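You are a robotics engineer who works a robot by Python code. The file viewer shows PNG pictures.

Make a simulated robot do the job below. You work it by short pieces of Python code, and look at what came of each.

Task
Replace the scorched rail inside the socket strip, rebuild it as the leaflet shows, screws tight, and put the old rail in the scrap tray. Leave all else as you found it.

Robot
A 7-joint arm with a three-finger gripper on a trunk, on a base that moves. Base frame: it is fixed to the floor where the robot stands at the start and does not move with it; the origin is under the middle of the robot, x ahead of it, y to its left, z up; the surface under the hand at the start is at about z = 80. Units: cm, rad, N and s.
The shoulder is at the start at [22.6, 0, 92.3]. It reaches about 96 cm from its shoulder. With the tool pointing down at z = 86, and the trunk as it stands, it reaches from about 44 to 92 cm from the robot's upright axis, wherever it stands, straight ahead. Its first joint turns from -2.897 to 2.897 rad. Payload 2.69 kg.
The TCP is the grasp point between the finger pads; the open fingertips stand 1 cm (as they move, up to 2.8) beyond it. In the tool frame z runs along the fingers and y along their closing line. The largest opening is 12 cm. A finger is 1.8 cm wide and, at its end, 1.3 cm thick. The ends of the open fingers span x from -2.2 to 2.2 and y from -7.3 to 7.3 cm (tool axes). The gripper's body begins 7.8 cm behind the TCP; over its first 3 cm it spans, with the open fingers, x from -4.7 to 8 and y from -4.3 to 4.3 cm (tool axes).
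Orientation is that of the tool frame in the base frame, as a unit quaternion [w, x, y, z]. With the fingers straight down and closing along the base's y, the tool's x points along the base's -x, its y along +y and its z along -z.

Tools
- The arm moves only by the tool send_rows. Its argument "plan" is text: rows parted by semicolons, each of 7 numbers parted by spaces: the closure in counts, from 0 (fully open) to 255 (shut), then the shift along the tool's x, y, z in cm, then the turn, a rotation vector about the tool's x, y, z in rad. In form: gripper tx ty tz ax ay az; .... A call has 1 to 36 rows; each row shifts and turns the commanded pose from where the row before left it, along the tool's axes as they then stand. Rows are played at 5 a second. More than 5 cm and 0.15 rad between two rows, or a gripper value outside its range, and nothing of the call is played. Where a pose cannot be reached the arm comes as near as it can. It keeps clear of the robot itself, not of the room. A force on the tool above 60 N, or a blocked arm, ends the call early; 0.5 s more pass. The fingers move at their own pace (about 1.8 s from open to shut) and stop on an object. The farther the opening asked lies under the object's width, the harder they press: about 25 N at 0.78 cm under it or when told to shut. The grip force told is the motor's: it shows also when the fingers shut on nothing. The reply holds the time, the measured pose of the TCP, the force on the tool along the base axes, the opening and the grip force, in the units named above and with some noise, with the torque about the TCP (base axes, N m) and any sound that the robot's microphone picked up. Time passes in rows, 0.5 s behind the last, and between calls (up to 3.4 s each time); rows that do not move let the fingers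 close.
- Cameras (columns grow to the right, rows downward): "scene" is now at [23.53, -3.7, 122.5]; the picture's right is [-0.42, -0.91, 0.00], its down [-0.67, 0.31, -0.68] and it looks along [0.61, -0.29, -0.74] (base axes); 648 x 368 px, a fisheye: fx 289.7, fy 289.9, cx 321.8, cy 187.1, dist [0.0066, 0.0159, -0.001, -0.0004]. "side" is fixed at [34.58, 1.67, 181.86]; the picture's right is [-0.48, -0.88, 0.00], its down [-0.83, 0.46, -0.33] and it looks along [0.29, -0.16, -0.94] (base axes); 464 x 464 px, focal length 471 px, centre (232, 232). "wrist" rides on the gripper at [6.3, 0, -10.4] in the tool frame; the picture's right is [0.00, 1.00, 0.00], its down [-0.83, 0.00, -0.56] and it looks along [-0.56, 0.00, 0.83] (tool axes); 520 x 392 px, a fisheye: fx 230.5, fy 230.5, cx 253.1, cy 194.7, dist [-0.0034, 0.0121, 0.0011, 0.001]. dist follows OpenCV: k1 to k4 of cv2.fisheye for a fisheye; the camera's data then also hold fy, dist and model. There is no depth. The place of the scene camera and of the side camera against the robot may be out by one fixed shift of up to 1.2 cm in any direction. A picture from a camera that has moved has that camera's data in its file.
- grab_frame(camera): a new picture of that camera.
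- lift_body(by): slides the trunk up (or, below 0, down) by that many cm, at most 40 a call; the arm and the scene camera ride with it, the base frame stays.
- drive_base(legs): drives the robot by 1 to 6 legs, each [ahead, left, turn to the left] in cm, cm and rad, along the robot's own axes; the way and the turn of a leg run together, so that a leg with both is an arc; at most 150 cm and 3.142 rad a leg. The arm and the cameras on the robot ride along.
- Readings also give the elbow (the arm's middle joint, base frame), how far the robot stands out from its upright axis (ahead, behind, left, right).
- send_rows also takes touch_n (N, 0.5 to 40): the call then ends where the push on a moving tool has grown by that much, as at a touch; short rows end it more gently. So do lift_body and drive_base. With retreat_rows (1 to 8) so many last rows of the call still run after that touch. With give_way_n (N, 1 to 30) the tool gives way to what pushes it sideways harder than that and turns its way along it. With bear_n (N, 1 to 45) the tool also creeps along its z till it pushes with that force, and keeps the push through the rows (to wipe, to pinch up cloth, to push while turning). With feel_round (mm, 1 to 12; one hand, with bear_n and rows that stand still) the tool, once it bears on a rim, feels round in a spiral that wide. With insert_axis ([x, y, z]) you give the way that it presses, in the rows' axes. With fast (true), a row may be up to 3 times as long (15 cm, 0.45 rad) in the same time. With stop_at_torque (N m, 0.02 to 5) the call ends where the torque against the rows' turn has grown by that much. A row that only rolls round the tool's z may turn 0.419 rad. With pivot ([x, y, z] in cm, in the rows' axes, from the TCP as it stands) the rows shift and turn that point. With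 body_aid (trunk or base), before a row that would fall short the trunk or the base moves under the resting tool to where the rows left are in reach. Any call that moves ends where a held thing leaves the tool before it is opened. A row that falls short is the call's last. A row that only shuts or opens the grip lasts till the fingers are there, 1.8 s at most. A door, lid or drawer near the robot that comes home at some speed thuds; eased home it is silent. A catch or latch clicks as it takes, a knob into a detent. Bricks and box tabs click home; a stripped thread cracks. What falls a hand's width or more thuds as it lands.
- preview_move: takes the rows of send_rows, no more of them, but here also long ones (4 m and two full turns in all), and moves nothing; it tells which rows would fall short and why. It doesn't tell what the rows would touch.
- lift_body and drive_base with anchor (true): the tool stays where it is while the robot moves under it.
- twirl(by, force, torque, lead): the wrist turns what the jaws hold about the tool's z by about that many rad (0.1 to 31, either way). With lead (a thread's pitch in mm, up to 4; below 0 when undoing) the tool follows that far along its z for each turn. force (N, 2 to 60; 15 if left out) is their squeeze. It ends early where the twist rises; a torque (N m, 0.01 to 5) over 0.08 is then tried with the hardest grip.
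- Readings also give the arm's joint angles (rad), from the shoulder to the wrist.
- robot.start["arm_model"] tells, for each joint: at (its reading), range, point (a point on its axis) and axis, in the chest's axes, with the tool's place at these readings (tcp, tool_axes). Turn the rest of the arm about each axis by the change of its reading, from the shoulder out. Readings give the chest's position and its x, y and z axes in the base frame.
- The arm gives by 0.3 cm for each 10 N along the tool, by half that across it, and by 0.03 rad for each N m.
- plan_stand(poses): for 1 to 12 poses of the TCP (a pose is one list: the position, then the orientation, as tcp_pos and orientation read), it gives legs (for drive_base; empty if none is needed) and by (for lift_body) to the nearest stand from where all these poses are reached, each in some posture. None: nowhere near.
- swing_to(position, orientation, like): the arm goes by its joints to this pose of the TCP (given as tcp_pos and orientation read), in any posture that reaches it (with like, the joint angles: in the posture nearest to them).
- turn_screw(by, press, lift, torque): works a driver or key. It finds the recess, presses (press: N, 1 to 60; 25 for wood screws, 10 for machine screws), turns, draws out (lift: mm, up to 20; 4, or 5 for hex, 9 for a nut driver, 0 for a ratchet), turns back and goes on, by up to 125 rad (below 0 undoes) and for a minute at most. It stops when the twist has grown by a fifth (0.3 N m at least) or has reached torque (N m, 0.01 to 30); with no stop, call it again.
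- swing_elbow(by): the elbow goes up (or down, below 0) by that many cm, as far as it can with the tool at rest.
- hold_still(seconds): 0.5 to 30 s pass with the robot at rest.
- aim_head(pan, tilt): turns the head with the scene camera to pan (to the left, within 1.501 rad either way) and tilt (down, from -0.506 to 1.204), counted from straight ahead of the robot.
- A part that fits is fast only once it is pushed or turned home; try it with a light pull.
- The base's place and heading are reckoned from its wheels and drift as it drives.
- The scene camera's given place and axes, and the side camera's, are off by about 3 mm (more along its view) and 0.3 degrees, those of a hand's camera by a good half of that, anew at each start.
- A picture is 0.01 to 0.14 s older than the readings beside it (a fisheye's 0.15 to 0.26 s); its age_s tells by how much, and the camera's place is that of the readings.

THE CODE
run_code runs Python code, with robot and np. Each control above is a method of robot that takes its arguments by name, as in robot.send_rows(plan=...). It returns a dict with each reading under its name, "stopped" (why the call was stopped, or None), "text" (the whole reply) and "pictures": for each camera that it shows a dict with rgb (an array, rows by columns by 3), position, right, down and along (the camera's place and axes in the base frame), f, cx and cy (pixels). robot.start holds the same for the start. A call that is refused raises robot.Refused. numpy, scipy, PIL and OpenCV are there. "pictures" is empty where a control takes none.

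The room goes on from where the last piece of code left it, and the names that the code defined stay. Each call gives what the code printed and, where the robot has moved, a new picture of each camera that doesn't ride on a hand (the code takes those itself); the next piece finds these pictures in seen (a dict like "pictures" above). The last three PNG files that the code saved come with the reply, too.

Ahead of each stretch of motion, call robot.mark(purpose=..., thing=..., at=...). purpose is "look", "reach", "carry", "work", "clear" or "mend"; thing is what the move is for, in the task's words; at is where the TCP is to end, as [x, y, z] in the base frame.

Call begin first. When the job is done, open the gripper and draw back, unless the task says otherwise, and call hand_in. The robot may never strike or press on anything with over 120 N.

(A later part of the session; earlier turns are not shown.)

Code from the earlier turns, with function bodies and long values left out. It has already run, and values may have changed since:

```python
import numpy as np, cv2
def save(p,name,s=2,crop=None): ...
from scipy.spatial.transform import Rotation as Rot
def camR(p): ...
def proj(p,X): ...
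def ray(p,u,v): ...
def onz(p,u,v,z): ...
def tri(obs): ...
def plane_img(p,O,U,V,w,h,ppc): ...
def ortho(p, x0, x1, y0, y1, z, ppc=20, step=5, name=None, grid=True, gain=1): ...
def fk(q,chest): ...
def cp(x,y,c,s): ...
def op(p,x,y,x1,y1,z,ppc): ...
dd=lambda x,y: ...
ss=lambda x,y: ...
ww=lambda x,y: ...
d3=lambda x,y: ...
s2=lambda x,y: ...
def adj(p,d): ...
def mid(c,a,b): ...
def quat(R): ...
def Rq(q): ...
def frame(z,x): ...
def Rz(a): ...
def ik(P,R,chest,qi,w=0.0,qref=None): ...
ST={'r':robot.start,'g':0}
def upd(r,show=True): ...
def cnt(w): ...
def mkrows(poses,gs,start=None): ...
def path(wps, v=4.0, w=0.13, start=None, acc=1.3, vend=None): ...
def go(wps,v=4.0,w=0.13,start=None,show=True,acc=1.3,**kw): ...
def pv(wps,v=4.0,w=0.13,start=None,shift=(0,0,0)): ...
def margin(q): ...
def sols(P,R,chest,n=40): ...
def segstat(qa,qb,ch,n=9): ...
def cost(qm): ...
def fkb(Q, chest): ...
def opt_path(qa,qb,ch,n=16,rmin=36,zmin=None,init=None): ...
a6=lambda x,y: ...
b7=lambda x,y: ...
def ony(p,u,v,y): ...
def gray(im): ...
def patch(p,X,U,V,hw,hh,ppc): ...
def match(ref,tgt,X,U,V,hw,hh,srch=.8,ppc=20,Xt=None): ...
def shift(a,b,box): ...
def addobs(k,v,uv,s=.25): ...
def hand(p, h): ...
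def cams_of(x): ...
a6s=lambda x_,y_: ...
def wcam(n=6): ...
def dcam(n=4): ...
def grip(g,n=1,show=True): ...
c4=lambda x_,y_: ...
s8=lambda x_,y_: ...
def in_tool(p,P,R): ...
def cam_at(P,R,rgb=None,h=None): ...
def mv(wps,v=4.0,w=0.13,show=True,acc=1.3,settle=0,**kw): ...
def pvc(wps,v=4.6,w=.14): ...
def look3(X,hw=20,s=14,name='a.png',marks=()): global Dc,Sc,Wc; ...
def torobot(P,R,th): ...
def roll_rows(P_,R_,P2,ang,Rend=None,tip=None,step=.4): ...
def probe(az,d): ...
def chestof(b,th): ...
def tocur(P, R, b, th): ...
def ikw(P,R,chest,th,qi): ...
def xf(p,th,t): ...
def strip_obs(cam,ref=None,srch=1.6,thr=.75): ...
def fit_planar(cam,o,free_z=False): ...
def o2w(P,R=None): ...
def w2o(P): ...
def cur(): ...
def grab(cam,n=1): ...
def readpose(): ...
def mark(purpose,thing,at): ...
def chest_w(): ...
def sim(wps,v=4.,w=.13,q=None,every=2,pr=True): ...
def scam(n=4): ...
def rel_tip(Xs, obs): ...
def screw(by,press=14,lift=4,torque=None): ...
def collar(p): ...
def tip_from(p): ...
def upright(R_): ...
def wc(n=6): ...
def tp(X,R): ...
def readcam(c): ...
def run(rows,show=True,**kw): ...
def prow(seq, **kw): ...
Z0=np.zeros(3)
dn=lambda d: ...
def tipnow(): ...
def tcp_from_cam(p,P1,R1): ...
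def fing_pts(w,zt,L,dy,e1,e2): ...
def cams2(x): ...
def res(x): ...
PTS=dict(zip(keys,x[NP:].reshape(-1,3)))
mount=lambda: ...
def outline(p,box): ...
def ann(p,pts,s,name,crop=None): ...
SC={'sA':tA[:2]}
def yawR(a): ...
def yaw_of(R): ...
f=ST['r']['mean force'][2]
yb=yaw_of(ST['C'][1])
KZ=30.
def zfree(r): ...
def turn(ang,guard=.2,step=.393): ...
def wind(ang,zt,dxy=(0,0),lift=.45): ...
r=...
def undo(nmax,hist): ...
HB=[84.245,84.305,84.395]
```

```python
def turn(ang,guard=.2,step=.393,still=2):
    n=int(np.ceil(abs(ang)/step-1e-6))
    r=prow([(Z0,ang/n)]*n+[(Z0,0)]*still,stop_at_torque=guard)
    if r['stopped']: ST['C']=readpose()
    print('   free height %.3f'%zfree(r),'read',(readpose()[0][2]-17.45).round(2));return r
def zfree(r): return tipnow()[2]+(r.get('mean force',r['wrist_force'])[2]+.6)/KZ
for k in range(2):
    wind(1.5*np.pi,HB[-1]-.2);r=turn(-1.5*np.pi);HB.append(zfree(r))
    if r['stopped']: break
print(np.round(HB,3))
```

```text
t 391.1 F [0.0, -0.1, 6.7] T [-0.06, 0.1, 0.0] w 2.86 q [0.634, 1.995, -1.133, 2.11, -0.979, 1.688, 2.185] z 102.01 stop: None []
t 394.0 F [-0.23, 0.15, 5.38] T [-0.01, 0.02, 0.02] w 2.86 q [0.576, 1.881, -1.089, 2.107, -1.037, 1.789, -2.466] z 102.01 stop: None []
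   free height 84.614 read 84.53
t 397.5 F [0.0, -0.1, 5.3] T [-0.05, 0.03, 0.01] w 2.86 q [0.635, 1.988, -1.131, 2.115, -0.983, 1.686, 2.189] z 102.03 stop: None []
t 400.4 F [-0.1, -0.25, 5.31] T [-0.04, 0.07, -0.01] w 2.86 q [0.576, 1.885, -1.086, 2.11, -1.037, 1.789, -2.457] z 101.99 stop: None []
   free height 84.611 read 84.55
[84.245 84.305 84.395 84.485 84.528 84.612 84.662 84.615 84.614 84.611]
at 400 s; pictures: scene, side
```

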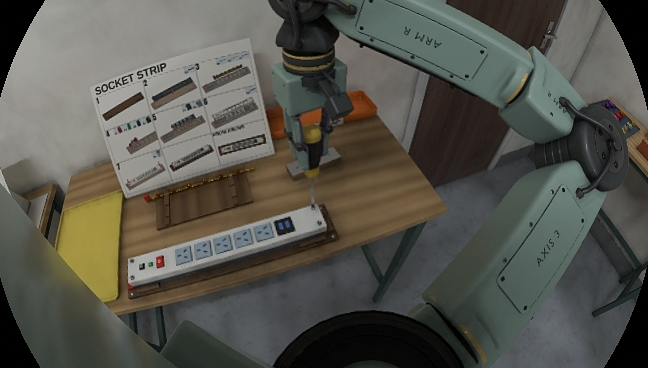

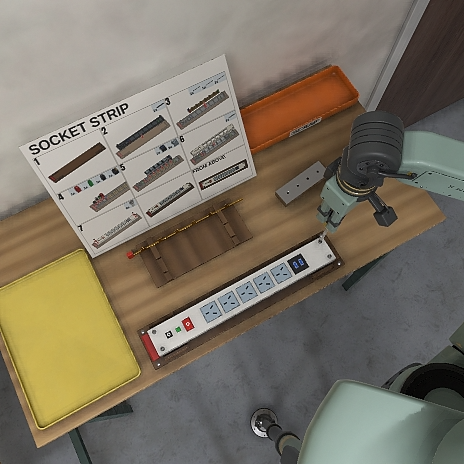

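```python
SC['sB']=tipnow()[:2].copy();SC['sA']=SC['sB']+(PTS['sA']-PTS['sB'])[:2]
def hop(xy,zt,ang=1.5*np.pi,zup=85.6,settle=0):
    # lift out, wind back with a short shift, come down
    t=tipnow();n=int(np.ceil(abs(ang)/.41));d=np.r_[np.array(xy)-t[:2],0];m=max(2,int(np.ceil(np.linalg.norm(d)/1.3)))
    seq=[(dn(-(zup-t[2])*.55),0),(dn(-(zup-t[2])*.45),0)]+[(d/m,.14)]*m
    a=ang-.14*m;n=int(np.ceil(a/.41));seq+=[(Z0,a/n)]*n+[(dn((zup-zt)*f),0) for f in (.45,.35,.2)]+[(Z0,0)]*settle
    return prow(seq)
mark('work','near right cover screw',np.r_[SC['sA'],101.85])
r=hop(SC['sA'],84.4)
HA=[]
for k in range(2):
    if k: wind(1.5*np.pi,HA[-1]-.2)
    if not 0<ST['r']['wrist_force'][2]<14: print('odd push');break
    r=turn(-1.5*np.pi,guard=.15);HA.append(zfree(r))
    if r['stopped']: break
look3(PTS['sA'])
```

```text
t 404.5 F [-0.3, 0.4, 6.0] T [0.1, 0.0, 0.0] w 2.86 q [0.723, 1.963, -1.051, 2.211, -0.937, 1.7, 2.217] z 102.07 stop: None []
t 407.7 F [-0.3, 0.25, 5.67] T [0.04, 0.06, 0.01] w 2.86 q [0.665, 1.868, -1.016, 2.208, -0.981, 1.791, -2.435] z 101.96 stop: None []
   free height 84.609 read 84.51
t 411.3 F [0.3, -1.1, 5.5] T [-0.06, 0.05, -0.04] w 2.86 q [0.716, 1.963, -1.058, 2.211, -0.942, 1.702, 2.222] z 102.03 stop: None []
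t 414.2 F [-0.11, -0.04, 5.69] T [-0.06, -0.04, 0.0] w 2.86 q [0.658, 1.864, -1.019, 2.22, -0.991, 1.792, -2.424] z 101.96 stop: None []
   free height 84.619 read 84.48
crop (234, 87) 14
crop (299, 203) 14
crop (308, 236) 14
at 414 s; pictures: scene, side, a.png
```

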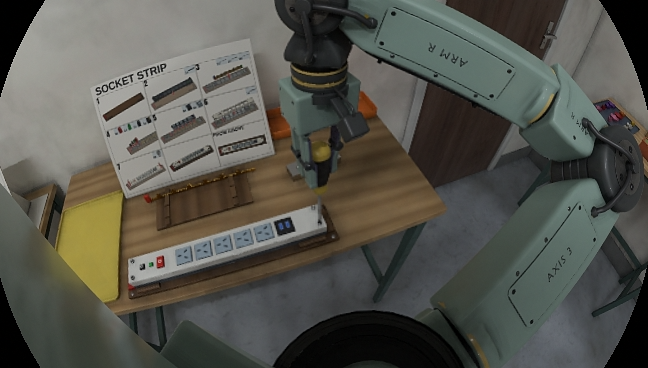

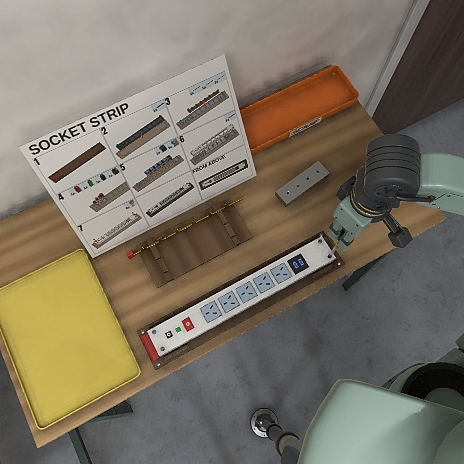

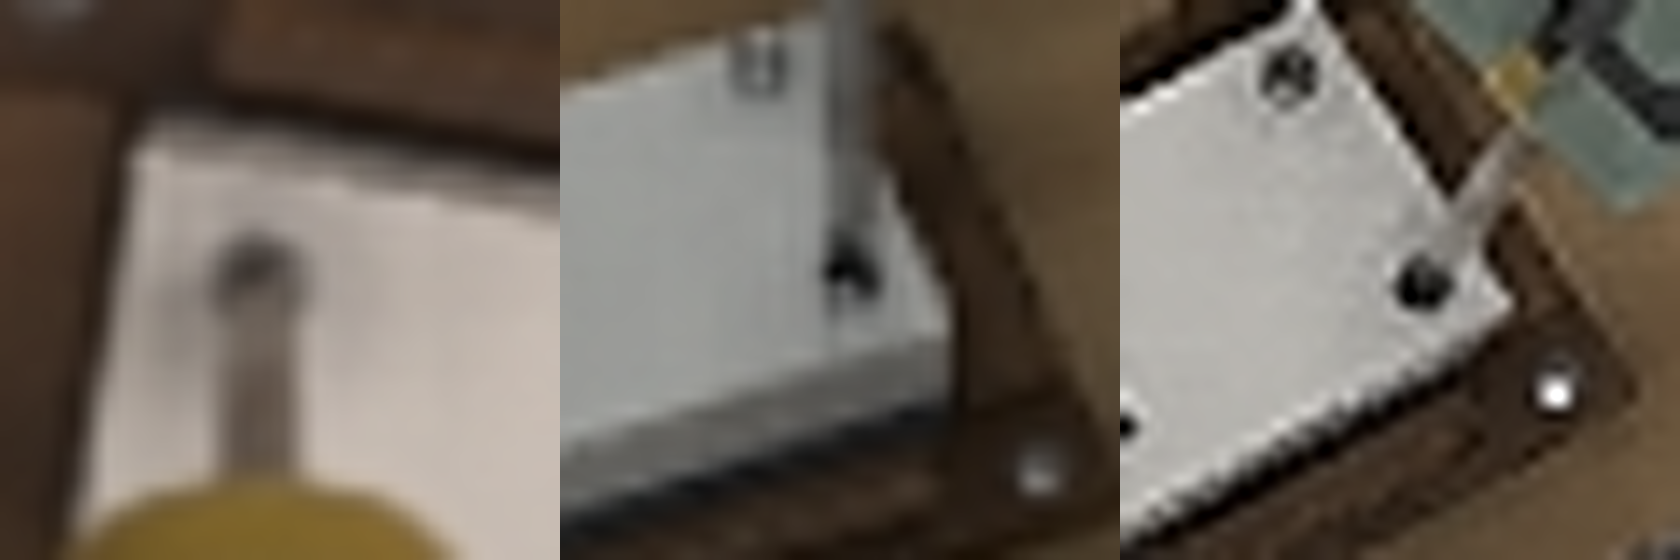

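```python
t_=tipnow();y0=yaw_of(ST['C'][1]);SC['sC']=SC['sA']+(PTS['sC']-PTS['sA'])[:2];print(SC)
tC=np.r_[SC['sC'],85.2];A_=3.65
wps=[tp(t_+[0,0,1.0],yawR(y0))]+[tp(np.r_[t_[:2]+(tC-t_)[:2]*s,z],yawR(y0-A_*a)) for s,z,a in ((.06,86.8,.1),(.5,87.3,.5),(.96,86.6,.92))]+[tp(tC,yawR(y0-A_))]
q_,mt=sim(wps,w=.148,every=8);pvc(wps)
mark('reach','near left cover screw',tC+[0,0,17.45])
mv(wps,v=2.5,w=.148,settle=3)
look3(PTS['sC'],marks=[tipnow()])
```

```text
{'sA': array([ 48.791, -29.801]), 'sB': array([ 52.587, -29.785]), 'sC': array([48.583,  9.761])}
[ 0.65  1.88 -1.01  2.2  -0.98  1.81 -2.43] e 0.00 elbow [ 25. -55. 116.] tcp [ 48.8 -29.8 102.9]
[ 0.52  2.16 -1.04  2.19 -0.8   1.59 -1.22] e 0.00 elbow [ 28. -49. 125.] tcp [ 48.7 -19.6 104.6]
[-0.03  2.16 -1.15  2.07 -0.86  1.61  0.35] e 0.00 elbow [ 41. -40. 125.] tcp [ 48.6  -4.7 104.7]
[-0.5   2.16 -1.34  1.84 -0.94  1.61  1.68] e 0.00 elbow [ 47. -28. 124.] tcp [ 48.6   8.5 104. ]
[-0.54  2.16 -1.39  1.83 -0.95  1.57  1.94] e 0.00 elbow [ 48. -26. 124.] tcp [ 48.6   9.8 102.6]
29 rows: every row is in reach
t 420.5 tcp [49.55, 8.6, 102.87] q [-0.004, 0.986, -0.167, -0.001] F [0.0, 0.1, -0.8] T [-0.01, 0.02, 0.01] w 2.86 gf 25.0 stop: None
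    mean force: [-0.38, 0.11, -0.64]
    joint angles: [-0.583, 1.988, -1.265, 1.827, -1.082, 1.728, 2.028]
    joints allow a turn about the tool's z of: [1.047, -5.061]
    resid [ 0.21 -0.17  0.14] [7.9 1.3 1.2]
crop (230, 84) 14
crop (112, 257) 14
crop (141, 328) 14
at 421 s; pictures: scene, side, a.png
```

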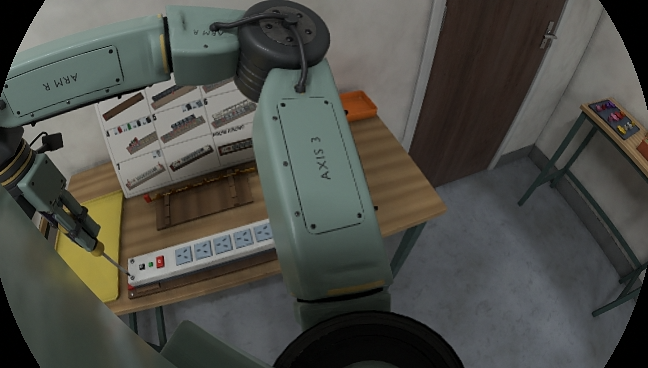

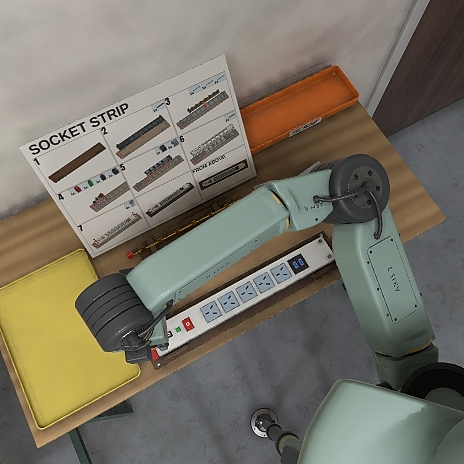

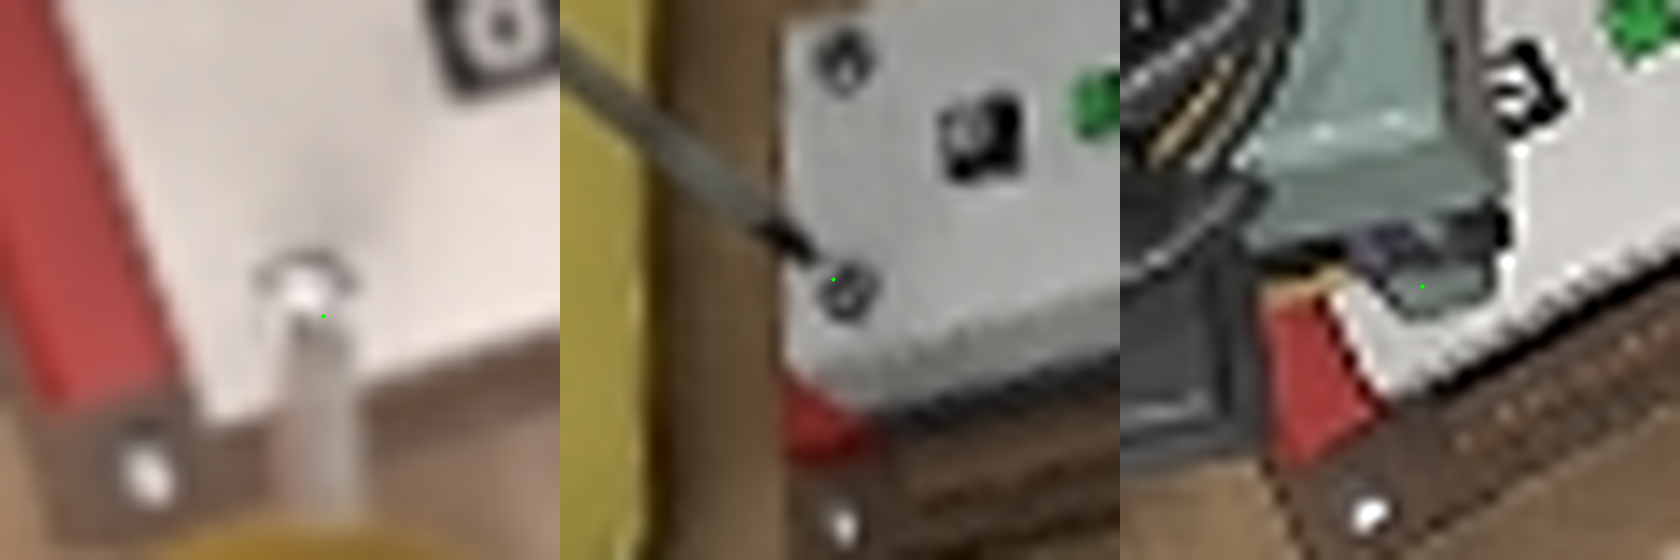

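```python
def seat(f0=6.):
    f=ST['r'].get('mean force',ST['r']['wrist_force'])[2]
    for i in range(3):
        if f>f0-2: break
        prow([(dn(min(.25,(f0-f)/KZ+(.05 if f<0 else 0))),0)]+[(Z0,0)]*2);f=ST['r']['mean force'][2]
def undo_all(H,first=1.5*np.pi,nmax=9):
    prow([(Z0,-.2)]*8,stop_at_torque=.3)
    if ST['r']['stopped']: ST['C']=readpose();print('halt at breakaway');return
    r=turn(-(first-1.6));H.append(zfree(r))
    for k in range(nmax):
        if r['stopped'] or abs(r['gripper_width']-2.86)>.1 or r['wrist_force'][2]<1 or np.hypot(*r['mean force'][:2])>1.8: print('halt');break
        if len(H)>=7 and H[-1]-H[0]>.28 and H[-1]-H[-2]<.015: print('no more rise');break
        wind(1.5*np.pi,H[-1]-.19);r=turn(-1.5*np.pi);H.append(zfree(r))
    print(np.round(H,3))
mark('work','near left cover screw',ST['C'][0]-[0,0,1.2])
R_=ST['C'][1]
prow([(R_[:,1]*-.13+dn(.5),.1),(dn(.4),.1),(dn(.3),0)]+[(Z0,0)]*2);seat()
HCc=[];undo_all(HCc)
SC['sC']=tipnow()[:2].copy()
look3(PTS['sC'])
```

```text
t 421.6 F [-0.46, -0.48, 3.99] T [-0.06, 0.05, -0.02] w 2.86 q [-0.579, 2.002, -1.299, 1.841, -1.079, 1.689, 2.227] z 101.63 stop: None []
t 422.3 F [0.08, -0.27, 4.84] T [-0.05, -0.02, -0.02] w 2.86 q [-0.579, 2.004, -1.299, 1.843, -1.08, 1.688, 2.229] z 101.62 stop: None []
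t 424.5 F [0.2, 0.0, -0.9] T [0.03, -0.02, -0.02] w 2.86 q [-0.62, 1.885, -1.218, 1.841, -1.164, 1.801, 0.679] z 101.76 stop: None []
t 426.7 F [-0.21, -0.95, 0.16] T [-0.17, 0.05, 0.01] w 2.86 q [-0.628, 1.869, -1.213, 1.838, -1.176, 1.815, -2.429] z 101.58 stop: None []
   free height 83.958 read 84.18
halt
[83.958]
crop (232, 87) 14
crop (112, 257) 14
crop (141, 328) 14
at 427 s; pictures: scene, side, a.png
```

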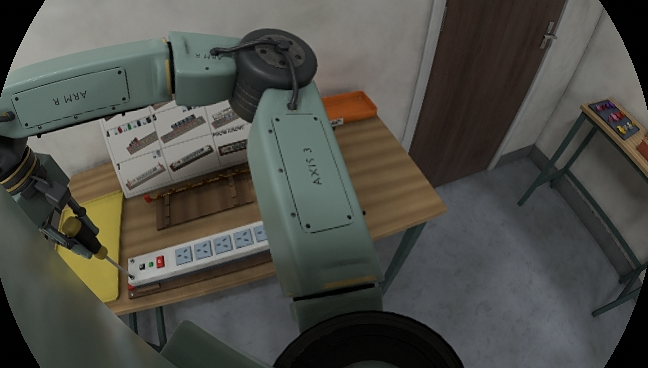

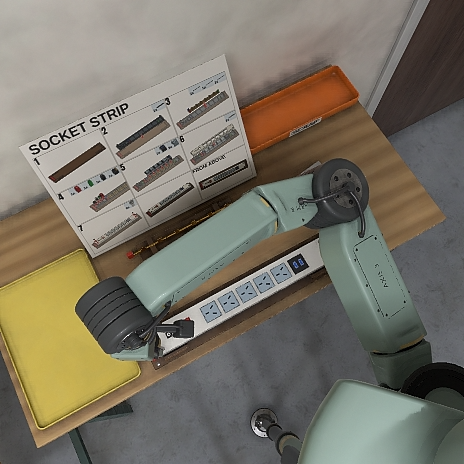

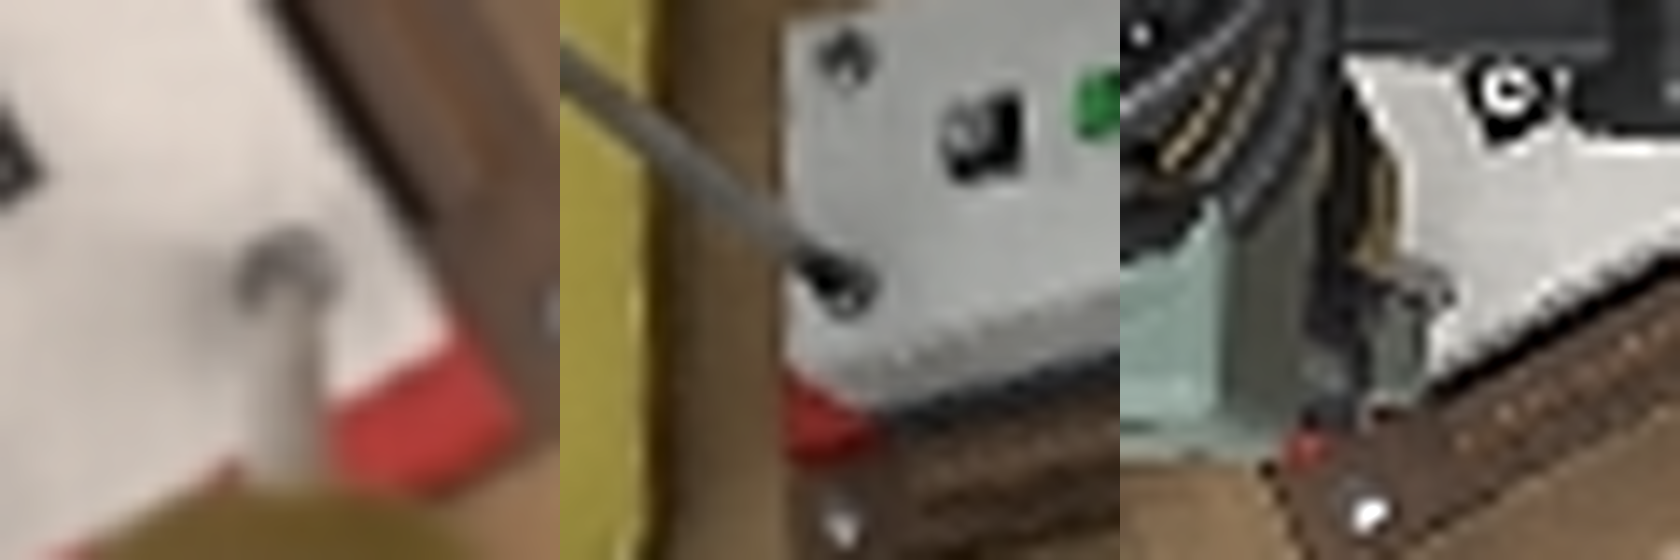

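```python
def undo_more(H,nmax=9,dxy=(0,0)):
    for k in range(nmax):
        wind(1.5*np.pi,H[-1]-.19,dxy);dxy=(0,0);r=turn(-1.5*np.pi);H.append(zfree(r))
        if r['stopped'] or abs(r['gripper_width']-2.86)>.1 or r['mean force'][2]<0 or np.hypot(*r['mean force'][:2])>1.8: print('halt');break
        if len(H)>=7 and H[-1]-H[0]>.28 and H[-1]-H[-2]<.015: print('no more rise');break
    print(np.round(H,3))
undo_more(HCc,dxy=(-.01,-.05));SC['sC']=tipnow()[:2].copy()
```

```text
t 430.2 F [0.1, -1.6, 5.3] T [-0.19, -0.01, -0.01] w 2.86 q [-0.597, 1.965, -1.276, 1.838, -1.108, 1.726, 2.246] z 101.62 stop: None []
t 433.3 F [-0.31, -0.68, 4.31] T [-0.17, 0.0, -0.05] w 2.86 q [-0.635, 1.861, -1.204, 1.833, -1.18, 1.831, -2.426] z 101.7 stop: None []
   free height 83.932 read 84.22
t 437.0 F [0.7, -1.3, 7.7] T [-0.15, 0.05, 0.02] w 2.86 q [-0.595, 1.963, -1.272, 1.84, -1.108, 1.728, 2.248] z 101.61 stop: None []
t 439.8 F [0.24, -0.85, 6.77] T [-0.12, 0.02, 0.01] w 2.86 q [-0.621, 1.895, -1.225, 1.833, -1.155, 1.798, -2.435] z 101.81 stop: None []
   free height 83.988 read 84.33
t 443.3 F [-0.3, -0.9, 6.8] T [-0.11, 0.0, 0.02] w 2.86 q [-0.583, 1.991, -1.288, 1.845, -1.091, 1.7, 2.238] z 101.9 stop: None []
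t 446.6 F [-0.03, -0.45, 9.23] T [-0.06, 0.02, -0.01] w 2.86 q [-0.632, 1.855, -1.197, 1.84, -1.187, 1.831, -2.419] z 101.82 stop: None []
   free height 84.125 read 84.39
t 450.0 F [0.6, 0.1, 5.9] T [-0.03, -0.07, -0.01] w 2.86 q [-0.595, 1.953, -1.262, 1.847, -1.121, 1.735, 2.255] z 101.85 stop: None []
t 452.9 F [0.25, -0.69, 7.43] T [-0.04, 0.01, -0.02] w 2.86 q [-0.623, 1.873, -1.208, 1.843, -1.176, 1.813, -2.431] z 101.85 stop: None []
   free height 84.203 read 84.43
t 456.6 F [-0.4, -0.5, 4.6] T [-0.03, -0.09, 0.01] w 2.86 q [-0.586, 1.986, -1.285, 1.843, -1.096, 1.707, 2.238] z 101.9 stop: None []
t 459.4 F [0.12, -1.31, 4.93] T [-0.16, 0.04, -0.01] w 2.86 q [-0.642, 1.847, -1.192, 1.829, -1.19, 1.848, -2.421] z 101.94 stop: None []
   free height 84.197 read 84.51
t 462.9 F [0.0, -0.3, 8.0] T [-0.08, -0.1, -0.01] w 2.86 q [-0.579, 1.998, -1.288, 1.847, -1.087, 1.695, 2.238] z 101.94 stop: None []
t 466.0 F [-0.05, 0.25, 9.14] T [-0.05, 0.01, -0.02] w 2.86 q [-0.628, 1.862, -1.199, 1.838, -1.18, 1.824, -2.423] z 101.93 stop: None []
   free height 84.332 read 84.53
t 469.5 F [0.0, -0.4, 3.4] T [-0.09, -0.08, 0.01] w 2.86 q [-0.592, 1.967, -1.264, 1.84, -1.108, 1.73, 2.244] z 102.05 stop: None []
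t 472.5 F [0.0, -0.22, 2.75] T [-0.04, -0.04, -0.03] w 2.86 q [-0.628, 1.881, -1.211, 1.833, -1.169, 1.815, -2.436] z 101.97 stop: None []
   free height 84.254 read 84.51
no more rise
[83.958 83.932 83.988 84.125 84.203 84.197 84.332 84.254]
at 472 s; pictures: scene, side
```

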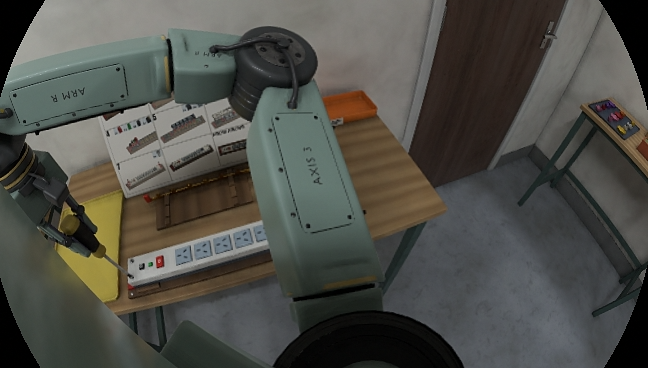

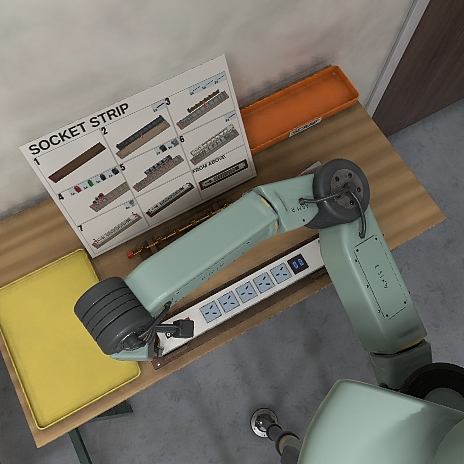

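```python
wind(1.5*np.pi,84.27-.19);r=turn(-1.5*np.pi)
SC['sD']=SC['sC']+np.array([3.78,0.0])
mark('reach','far left cover screw',np.r_[SC['sD'],102.2])
hop(SC['sD'],84.75,zup=85.3,settle=3)
look3(PTS['sD'],marks=[tipnow()])
```

```text
t 475.8 F [0.5, -1.6, 5.7] T [-0.05, -0.08, 0.02] w 2.86 q [-0.586, 1.991, -1.281, 1.841, -1.091, 1.709, 2.241] z 101.86 stop: None []
t 478.7 F [0.14, -0.29, 5.22] T [-0.05, -0.04, 0.0] w 2.86 q [-0.634, 1.848, -1.185, 1.843, -1.192, 1.84, -2.412] z 101.86 stop: None []
   free height 84.274 read 84.49
t 483.2 F [0.17, 0.0, -1.01] T [-0.01, -0.02, -0.03] w 2.86 q [-0.586, 1.998, -1.323, 1.737, -1.105, 1.716, 2.131] z 102.41 stop: None []
crop (231, 86) 14
crop (111, 241) 14
crop (133, 311) 14
at 483 s; pictures: scene, side, a.png
```

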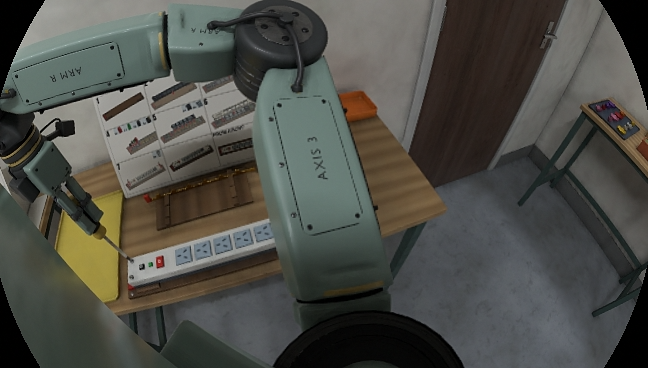

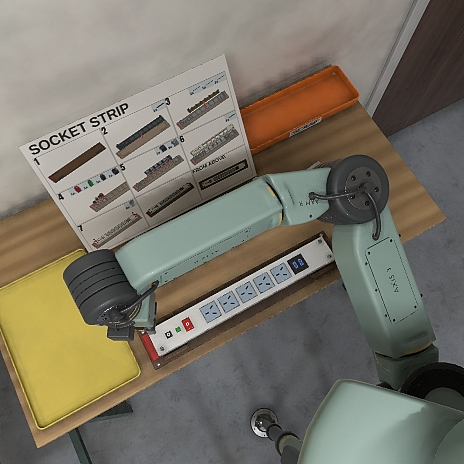

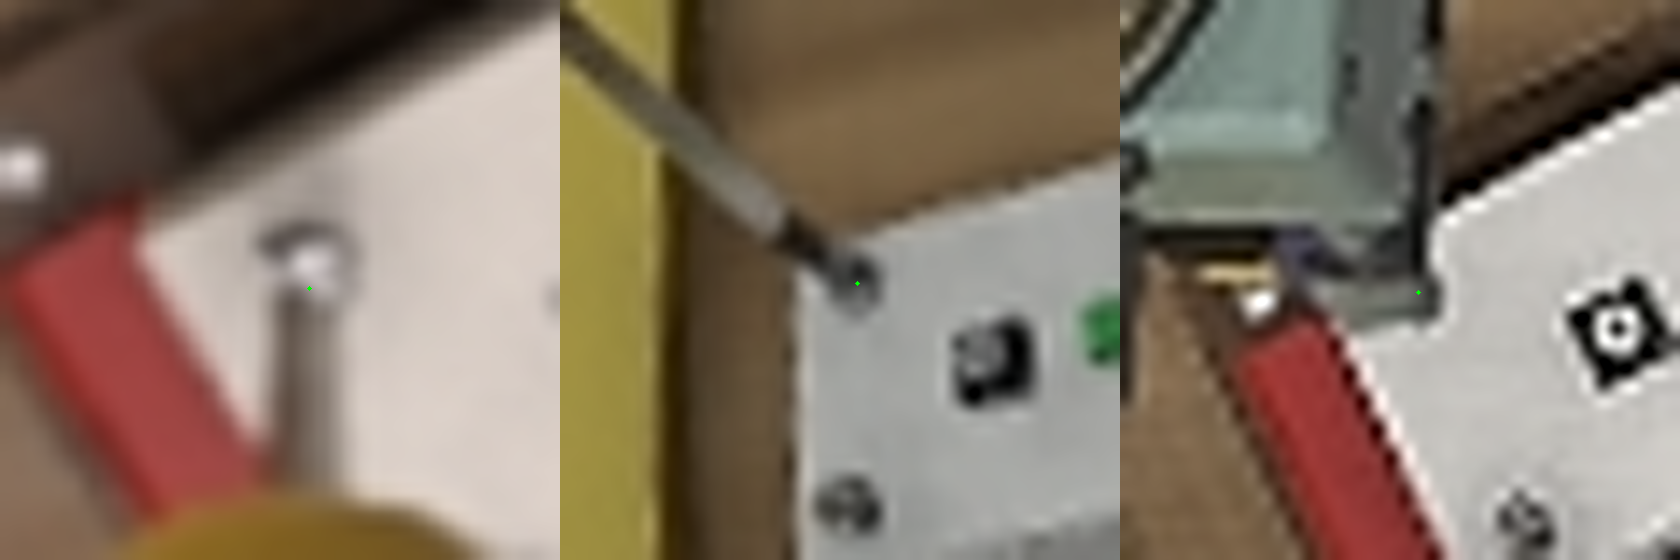

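```python
mark('work','far left cover screw',ST['C'][0]-[0,0,1.0])
R_=ST['C'][1]
prow([(R_[:,0]*.08+dn(.45),.12),(dn(.35),.05),(dn(.22),0)]+[(Z0,0)]*2);seat(6.5)
HD=[]
prow([(Z0,-.2)]*8,stop_at_torque=.3)
if ST['r']['stopped']: ST['C']=readpose()
else:
    r=turn(-(1.5*np.pi-1.6));HD.append(zfree(r))
    for k in range(8):
        if r['stopped'] or abs(r['gripper_width']-2.86)>.1 or np.hypot(*r['mean force'][:2])>1.8: print('halt');break
        wind(1.5*np.pi,HD[-1]-.19);r=turn(-1.5*np.pi);HD.append(zfree(r))
print(np.round(HD,3));SC['sD']=tipnow()[:2].copy()
```

```text
t 484.3 F [-0.06, -0.27, 7.45] T [-0.06, -0.02, 0.01] w 2.86 q [-0.593, 1.957, -1.307, 1.749, -1.143, 1.738, 2.316] z 101.65 stop: None []
t 486.3 F [-0.3, 0.2, 5.6] T [0.01, 0.05, -0.04] w 2.86 q [-0.613, 1.868, -1.244, 1.751, -1.204, 1.812, 0.747] z 101.62 stop: None []
t 488.3 F [0.14, 0.07, 5.12] T [0.0, 0.01, 0.01] w 2.86 q [-0.621, 1.848, -1.222, 1.756, -1.227, 1.836, -2.349] z 101.65 stop: None []
   free height 83.921 read 84.21
t 491.9 F [-1.2, 0.6, 4.7] T [0.02, 0.05, 0.01] w 2.86 q [-0.578, 1.981, -1.325, 1.756, -1.121, 1.705, 2.306] z 101.65 stop: None []
t 494.8 F [0.72, 0.08, 7.1] T [-0.02, -0.05, -0.04] w 2.86 q [-0.621, 1.868, -1.244, 1.742, -1.208, 1.82, -2.367] z 101.73 stop: None []
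   free height 83.987 read 84.26
t 498.2 F [0.1, -0.2, 6.4] T [0.03, 0.04, 0.0] w 2.86 q [-0.571, 2.009, -1.346, 1.752, -1.094, 1.681, 2.285] z 101.72 stop: None []
t 501.1 F [0.6, -0.13, 6.99] T [-0.03, -0.04, 0.01] w 2.86 q [-0.609, 1.885, -1.253, 1.754, -1.197, 1.799, -2.363] z 101.8 stop: None []
   free height 84.050 read 84.31
t 504.6 F [-0.5, -1.3, 5.8] T [-0.08, 0.04, 0.0] w 2.86 q [-0.585, 1.988, -1.33, 1.747, -1.115, 1.709, 2.302] z 101.69 stop: None []
t 507.6 F [-0.29, -0.16, 7.0] T [-0.03, 0.04, 0.0] w 2.86 q [-0.621, 1.857, -1.229, 1.749, -1.218, 1.831, -2.354] z 101.77 stop: None []
   free height 84.114 read 84.31
t 511.1 F [0.0, -0.6, 5.5] T [0.0, -0.02, 0.01] w 2.86 q [-0.574, 2.014, -1.347, 1.751, -1.094, 1.681, 2.285] z 101.75 stop: None []
t 514.0 F [0.19, -0.21, 4.94] T [0.0, -0.02, -0.07] w 2.86 q [-0.611, 1.881, -1.244, 1.749, -1.199, 1.808, -2.365] z 101.85 stop: None []
   free height 84.108 read 84.38
t 517.4 F [0.0, -0.4, 4.8] T [-0.09, 0.01, 0.02] w 2.86 q [-0.579, 1.979, -1.321, 1.749, -1.119, 1.712, 2.302] z 101.85 stop: None []
t 520.3 F [0.31, 0.01, 6.77] T [0.06, -0.01, 0.01] w 2.86 q [-0.621, 1.859, -1.223, 1.747, -1.216, 1.834, -2.354] z 101.97 stop: None []
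   free height 84.164 read 84.51
t 523.8 F [-0.6, -1.1, 7.9] T [-0.03, 0.01, -0.01] w 2.86 q [-0.578, 2.009, -1.339, 1.745, -1.1, 1.695, 2.29] z 101.89 stop: None []
t 526.7 F [-0.21, -0.45, 6.78] T [-0.02, 0.09, -0.01] w 2.86 q [-0.613, 1.878, -1.237, 1.74, -1.196, 1.817, -2.367] z 101.98 stop: None []
   free height 84.220 read 84.5
t 530.1 F [0.7, -0.6, 6.9] T [-0.05, 0.01, 0.04] w 2.86 q [-0.579, 1.986, -1.318, 1.752, -1.117, 1.712, 2.302] z 102.1 stop: None []
t 533.0 F [-0.55, -0.28, 6.86] T [0.02, 0.01, -0.02] w 2.86 q [-0.625, 1.862, -1.227, 1.737, -1.213, 1.84, -2.361] z 101.87 stop: None []
   free height 84.279 read 84.47
t 536.5 F [0.1, -0.7, 4.5] T [-0.11, 0.01, 0.0] w 2.86 q [-0.581, 2.012, -1.346, 1.742, -1.096, 1.693, 2.286] z 102.0 stop: None []
t 539.6 F [-0.11, 0.2, 4.95] T [0.0, 0.04, 0.02] w 2.86 q [-0.616, 1.878, -1.237, 1.742, -1.199, 1.819, -2.368] z 101.89 stop: None []
   free height 84.274 read 84.47
[83.921 83.987 84.05  84.114 84.108 84.164 84.22  84.279 84.274]
at 540 s; pictures: scene, side
```

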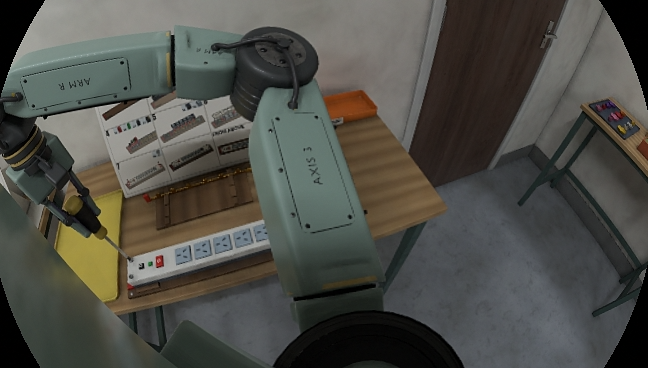

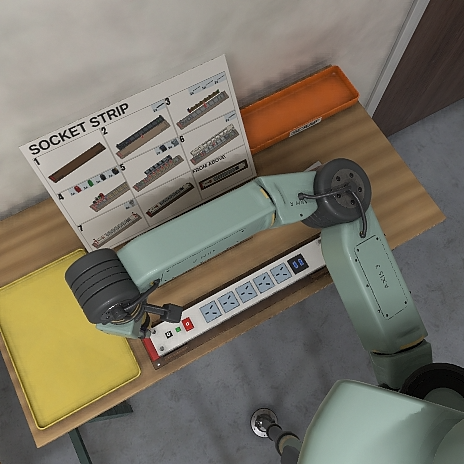

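```python
ZT=80.06
Pr,Rr=readpose();print('drift',Pr-ST['C'][0],Rot.from_matrix(Rr@ST['C'][1].T).as_rotvec())
ST['C']=(ST['C'][0]+np.array([.15,-.15,.2]),ST['C'][1])
ax3=np.array([np.cos(.07),0,-np.sin(.07)]);R3=frame(ax3,[0,0,1]);Ppark=np.array([43.05,-52.0,ZT+2.2+.19+.12])
t_=tipnow();y0=yaw_of(ST['C'][1]);print(y0,t_)
def zR(z,yaw):
    z=np.array(z,float);z/=np.linalg.norm(z);a=np.cross([0,0,-1],z);n=np.linalg.norm(a)
    return (Rot.from_rotvec(a/n*np.arccos(-z[2])).as_matrix() if n>1e-6 else np.eye(3))@yawR(yaw)
y0u=y0 if y0>0 else y0+2*np.pi;print(y0u,ST['r']['joint angles'])
```

```text
drift [ 0.001 -0.042  0.379] [ 0.01   0.001 -0.002]
-2.2535357816204376 [52.612  9.646 84.289]
4.029649525559149 [-0.616, 1.878, -1.237, 1.742, -1.199, 1.819, -2.368]
at 540 s; pictures: none, as the robot has not moved
```

```python
wps=[tp(t_+[0,0,1.3],yawR(y0u)),tp([52.4,7,87.5],yawR(y0u-.45)),tp([51.5,-8,88.5],yawR(y0u-1.9)),tp([52,-24,89],zR([.08,.02,-1],y0u-3.2)),tp([56,-35,89.5],zR([.5,.2,-.85],.35)),tp([59.5,-44,88],zR([.85,.2,-.5],.1)),(Ppark+[0,0,4.5],zR([1,.02,-.12],0)),(Ppark+[0,0,1.0],R3)]
q_,mt=sim(wps,w=.148,every=4);print(mt);pvc(wps+[(Ppark,R3),(Ppark-[6.5,0,0],R3)])
if mt>15:
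    mark('carry','screwdriver, to lay it at the table edge',Ppark)
    mv(wps,v=3.5,w=.148,settle=3);print(ST['r']['elbow'])
    Wc=wc();save(Wc,'w.png',4,(100,60,420,320))
```

```text
[-0.62  1.89 -1.23  1.72 -1.19  1.84 -2.38] e 0.00 elbow [ 52. -25. 116.] tcp [ 52.7   9.7 102.8]
[-0.52  1.98 -1.22  1.76 -1.09  1.81 -1.92] e 0.00 elbow [ 51. -28. 118.] tcp [ 52.4   6.6 105. ]
[-0.32  2.05 -1.2   1.86 -0.99  1.75 -1.42] e 0.00 elbow [ 48. -34. 121.] tcp [ 52.1   1.2 105.6]
[-0.06  2.12 -1.16  1.97 -0.9   1.68 -0.97] e 0.00 elbow [ 43. -40. 123.] tcp [ 51.7  -5.4 105.9]
[ 0.21  2.16 -1.09  2.06 -0.84  1.62 -0.55] e 0.00 elbow [ 36. -45. 125.] tcp [ 51.3 -12.  106.1]
[ 0.49  2.16 -1.03  2.12 -0.83  1.59 -0.16] e 0.00 elbow [ 29. -49. 125.] tcp [ 50.9 -19.1 106.3]
[ 0.88  2.03 -0.93  2.23 -0.89  1.5   0.09] e 0.00 elbow [ 18. -54. 121.] tcp [ 49.8 -28.6 106.1]
[ 1.33  1.57 -0.93  2.38 -1.09  1.31  0.06] e 0.00 elbow [  1. -54. 105.] tcp [ 46.7 -40.9 103.1]
[ 1.82  0.91 -1.35  2.45 -1.39  1.09 -0.36] e 0.00 elbow [ -5. -40.  82.] tcp [ 43.9 -49.8  93.3]
[ 2.34  0.63 -1.94  2.33 -1.35  0.94 -0.99] e 0.00 elbow [ -2. -25.  73.] tcp [ 43.  -52.   83.6]
35.56668092911556
40 rows: would fall short: row 19, 20 (row 19: the arm would meet the robot's body; short by 3.3 cm and 0.052 rad; another posture of the arm reaches the last pose; with body_aid the robot looks for a place from which the rows are in reach)
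t 547.4 tcp [42.18, -52.59, 84.9] q [0.0, 0.742, -0.009, 0.671] F [0.3, -0.2, -0.1] T [-0.01, 0.03, 0.0] w 2.86 gf 25.1 stop: None
    joint angles: [2.566, 0.316, -1.976, 2.365, -1.541, 1.307, -0.859]
    out of reach, approached as far as the arm can: row 36 (row 36: the arm would meet the robot's body; short by 1.0 cm and 0.017 rad)
    joints allow a turn about the tool's z of: [1.047, -2.094]
t 548.7 tcp [42.16, -52.57, 84.04] q [0.003, 0.737, -0.014, 0.676] F [-0.3, 1.0, -0.3] T [-0.03, 0.07, -0.01] w 2.86 gf 25.2 stop: None
    mean force: [0.0, -0.01, -0.85]
    joint angles: [2.724, 0.283, -2.114, 2.356, -1.553, 1.337, -0.894]
    joints allow a turn about the tool's z of: [2.967, -2.094]
    resid [-0.19  0.38  0.55] [13.5 15.7 -1.2]
[9.3, -21.79, 68.09]
at 549 s; pictures: scene, side, w.png
```

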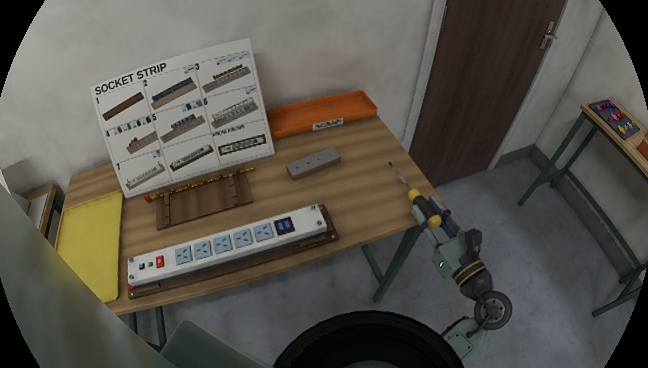

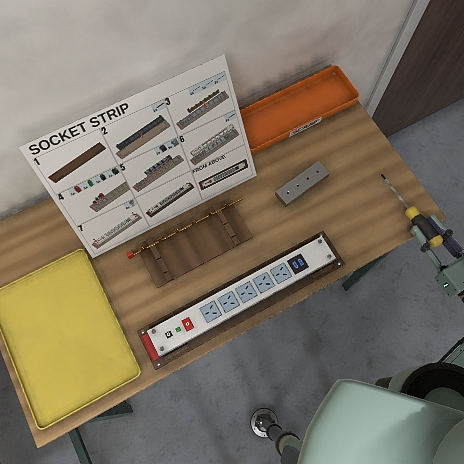

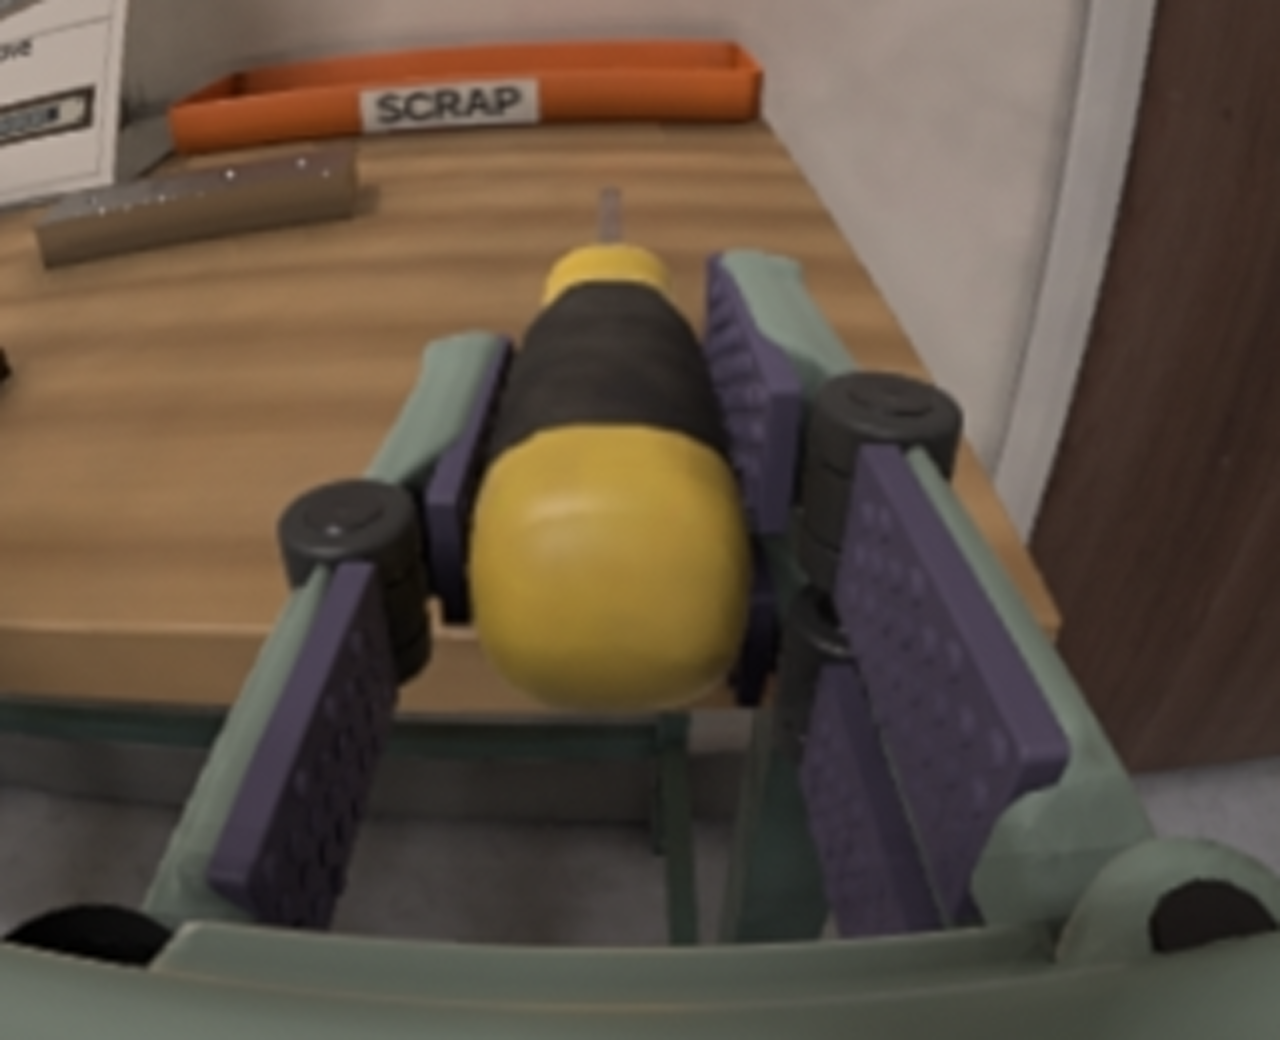

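```python
def ok(wps,v=4.6,w=.14):
    poses,gs=path(wps,v,w,ST['C']);idx=list(range(len(poses)))
    if len(poses)>36:
        k=int(np.ceil(len(poses)/36));idx=list(range(len(poses)-1,-1,-k))[::-1]
    t=robot.preview_move(plan='; '.join(mkrows([poses[i] for i in idx],[gs[i] for i in idx],ST['C'])))['text']
    good='every row is in reach' in t
    if not good: print('PREVIEW:',t)
    return good
ST['C']=readpose();print(ST['C'][0]);Wc=wc();print([onz(Wc,*c4(*c),ZT) for c in ((20,628),(250,626),(1058,626))])
Ppark=np.array([43.0,-52.0,ZT+2.5])
print(ok([(Ppark,R3),(Ppark+[0,0,6],R3)]))
if ok([(Ppark,R3)]):
    mv([(Ppark,R3)],v=.6,touch_n=3)
    Wc=wc();save(Wc,'w0.png',4,(100,60,420,320))
```

```text
[ 42.862 -51.618  84.124]
[array([ 43.971, -40.135,  80.06 ]), array([ 44.188, -45.196,  80.06 ]), array([ 43.958, -59.616,  80.06 ])]
True
t 550.2 tcp [42.29, -52.76, 82.66] q [0.008, 0.733, -0.009, 0.68] F [-0.7, -0.9, 0.5] T [0.0, 0.05, 0.02] w 2.86 gf 25.2 stop: None
    joint angles: [2.838, 0.274, -2.225, 2.321, -1.55, 1.346, -0.965]
    joints allow a turn about the tool's z of: [2.793, -1.92]
    resid [-0.04  0.1   0.09] [ 0.2  4.5 -0.5]
at 550 s; pictures: scene, side, w0.png
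```

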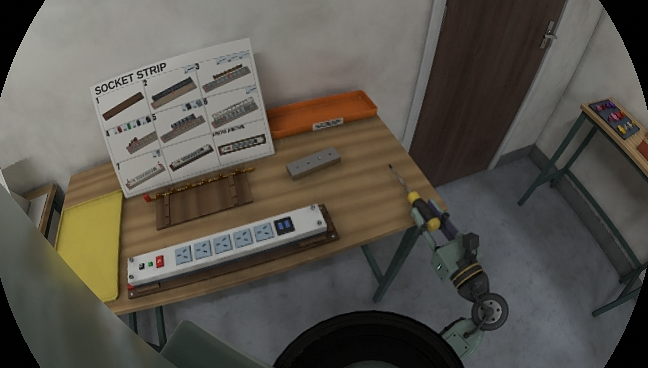

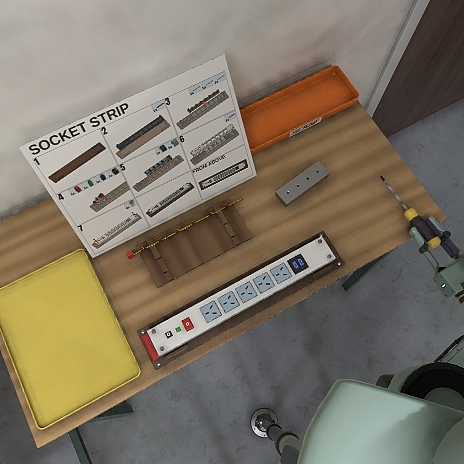

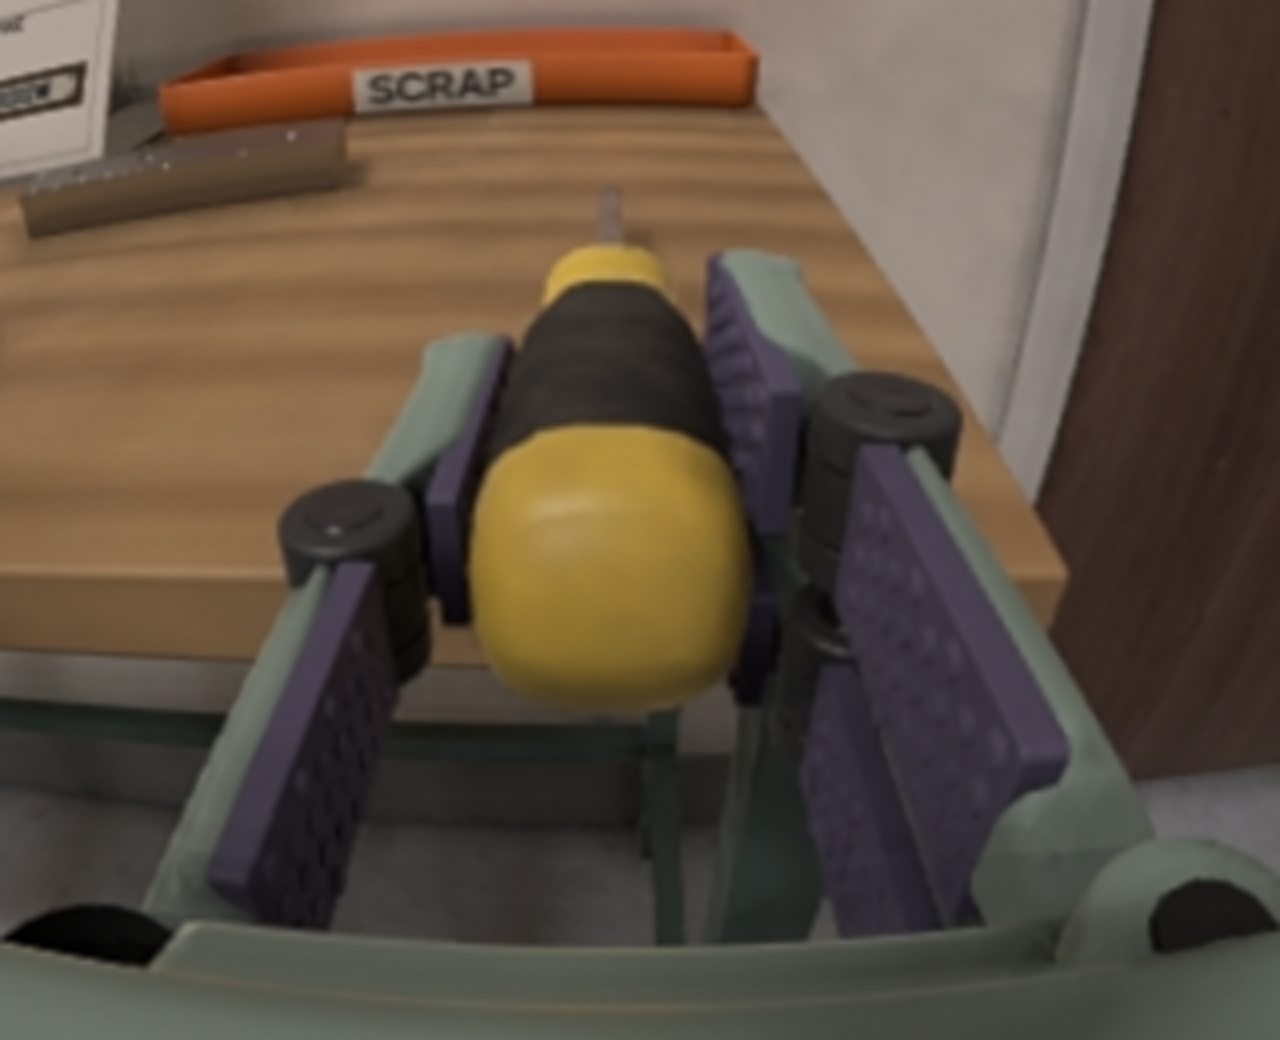

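```python
mark('clear','screwdriver',Ppark+[0,0,6])
grip(cnt(3.7),3)
Wc=wc();save(Wc,'w0.png',4,(100,60,420,320));save(scam(),'s.png',8,(360,150,520,270))
```

```text
t 551.2 tcp [42.14, -52.92, 82.56] q [0.009, 0.73, -0.007, 0.683] F [0.0, -0.5, -0.3] T [-0.01, 0.01, 0.02] w 3.72 gf 0.1 stop: None
    mean force: [-0.2, -0.19, -0.12]
    joint angles: [2.838, 0.274, -2.227, 2.313, -1.543, 1.339, -0.979]
    joints allow a turn about the tool's z of: [2.793, -1.92]
at 551 s; pictures: scene, side, w0.png, s.png
```

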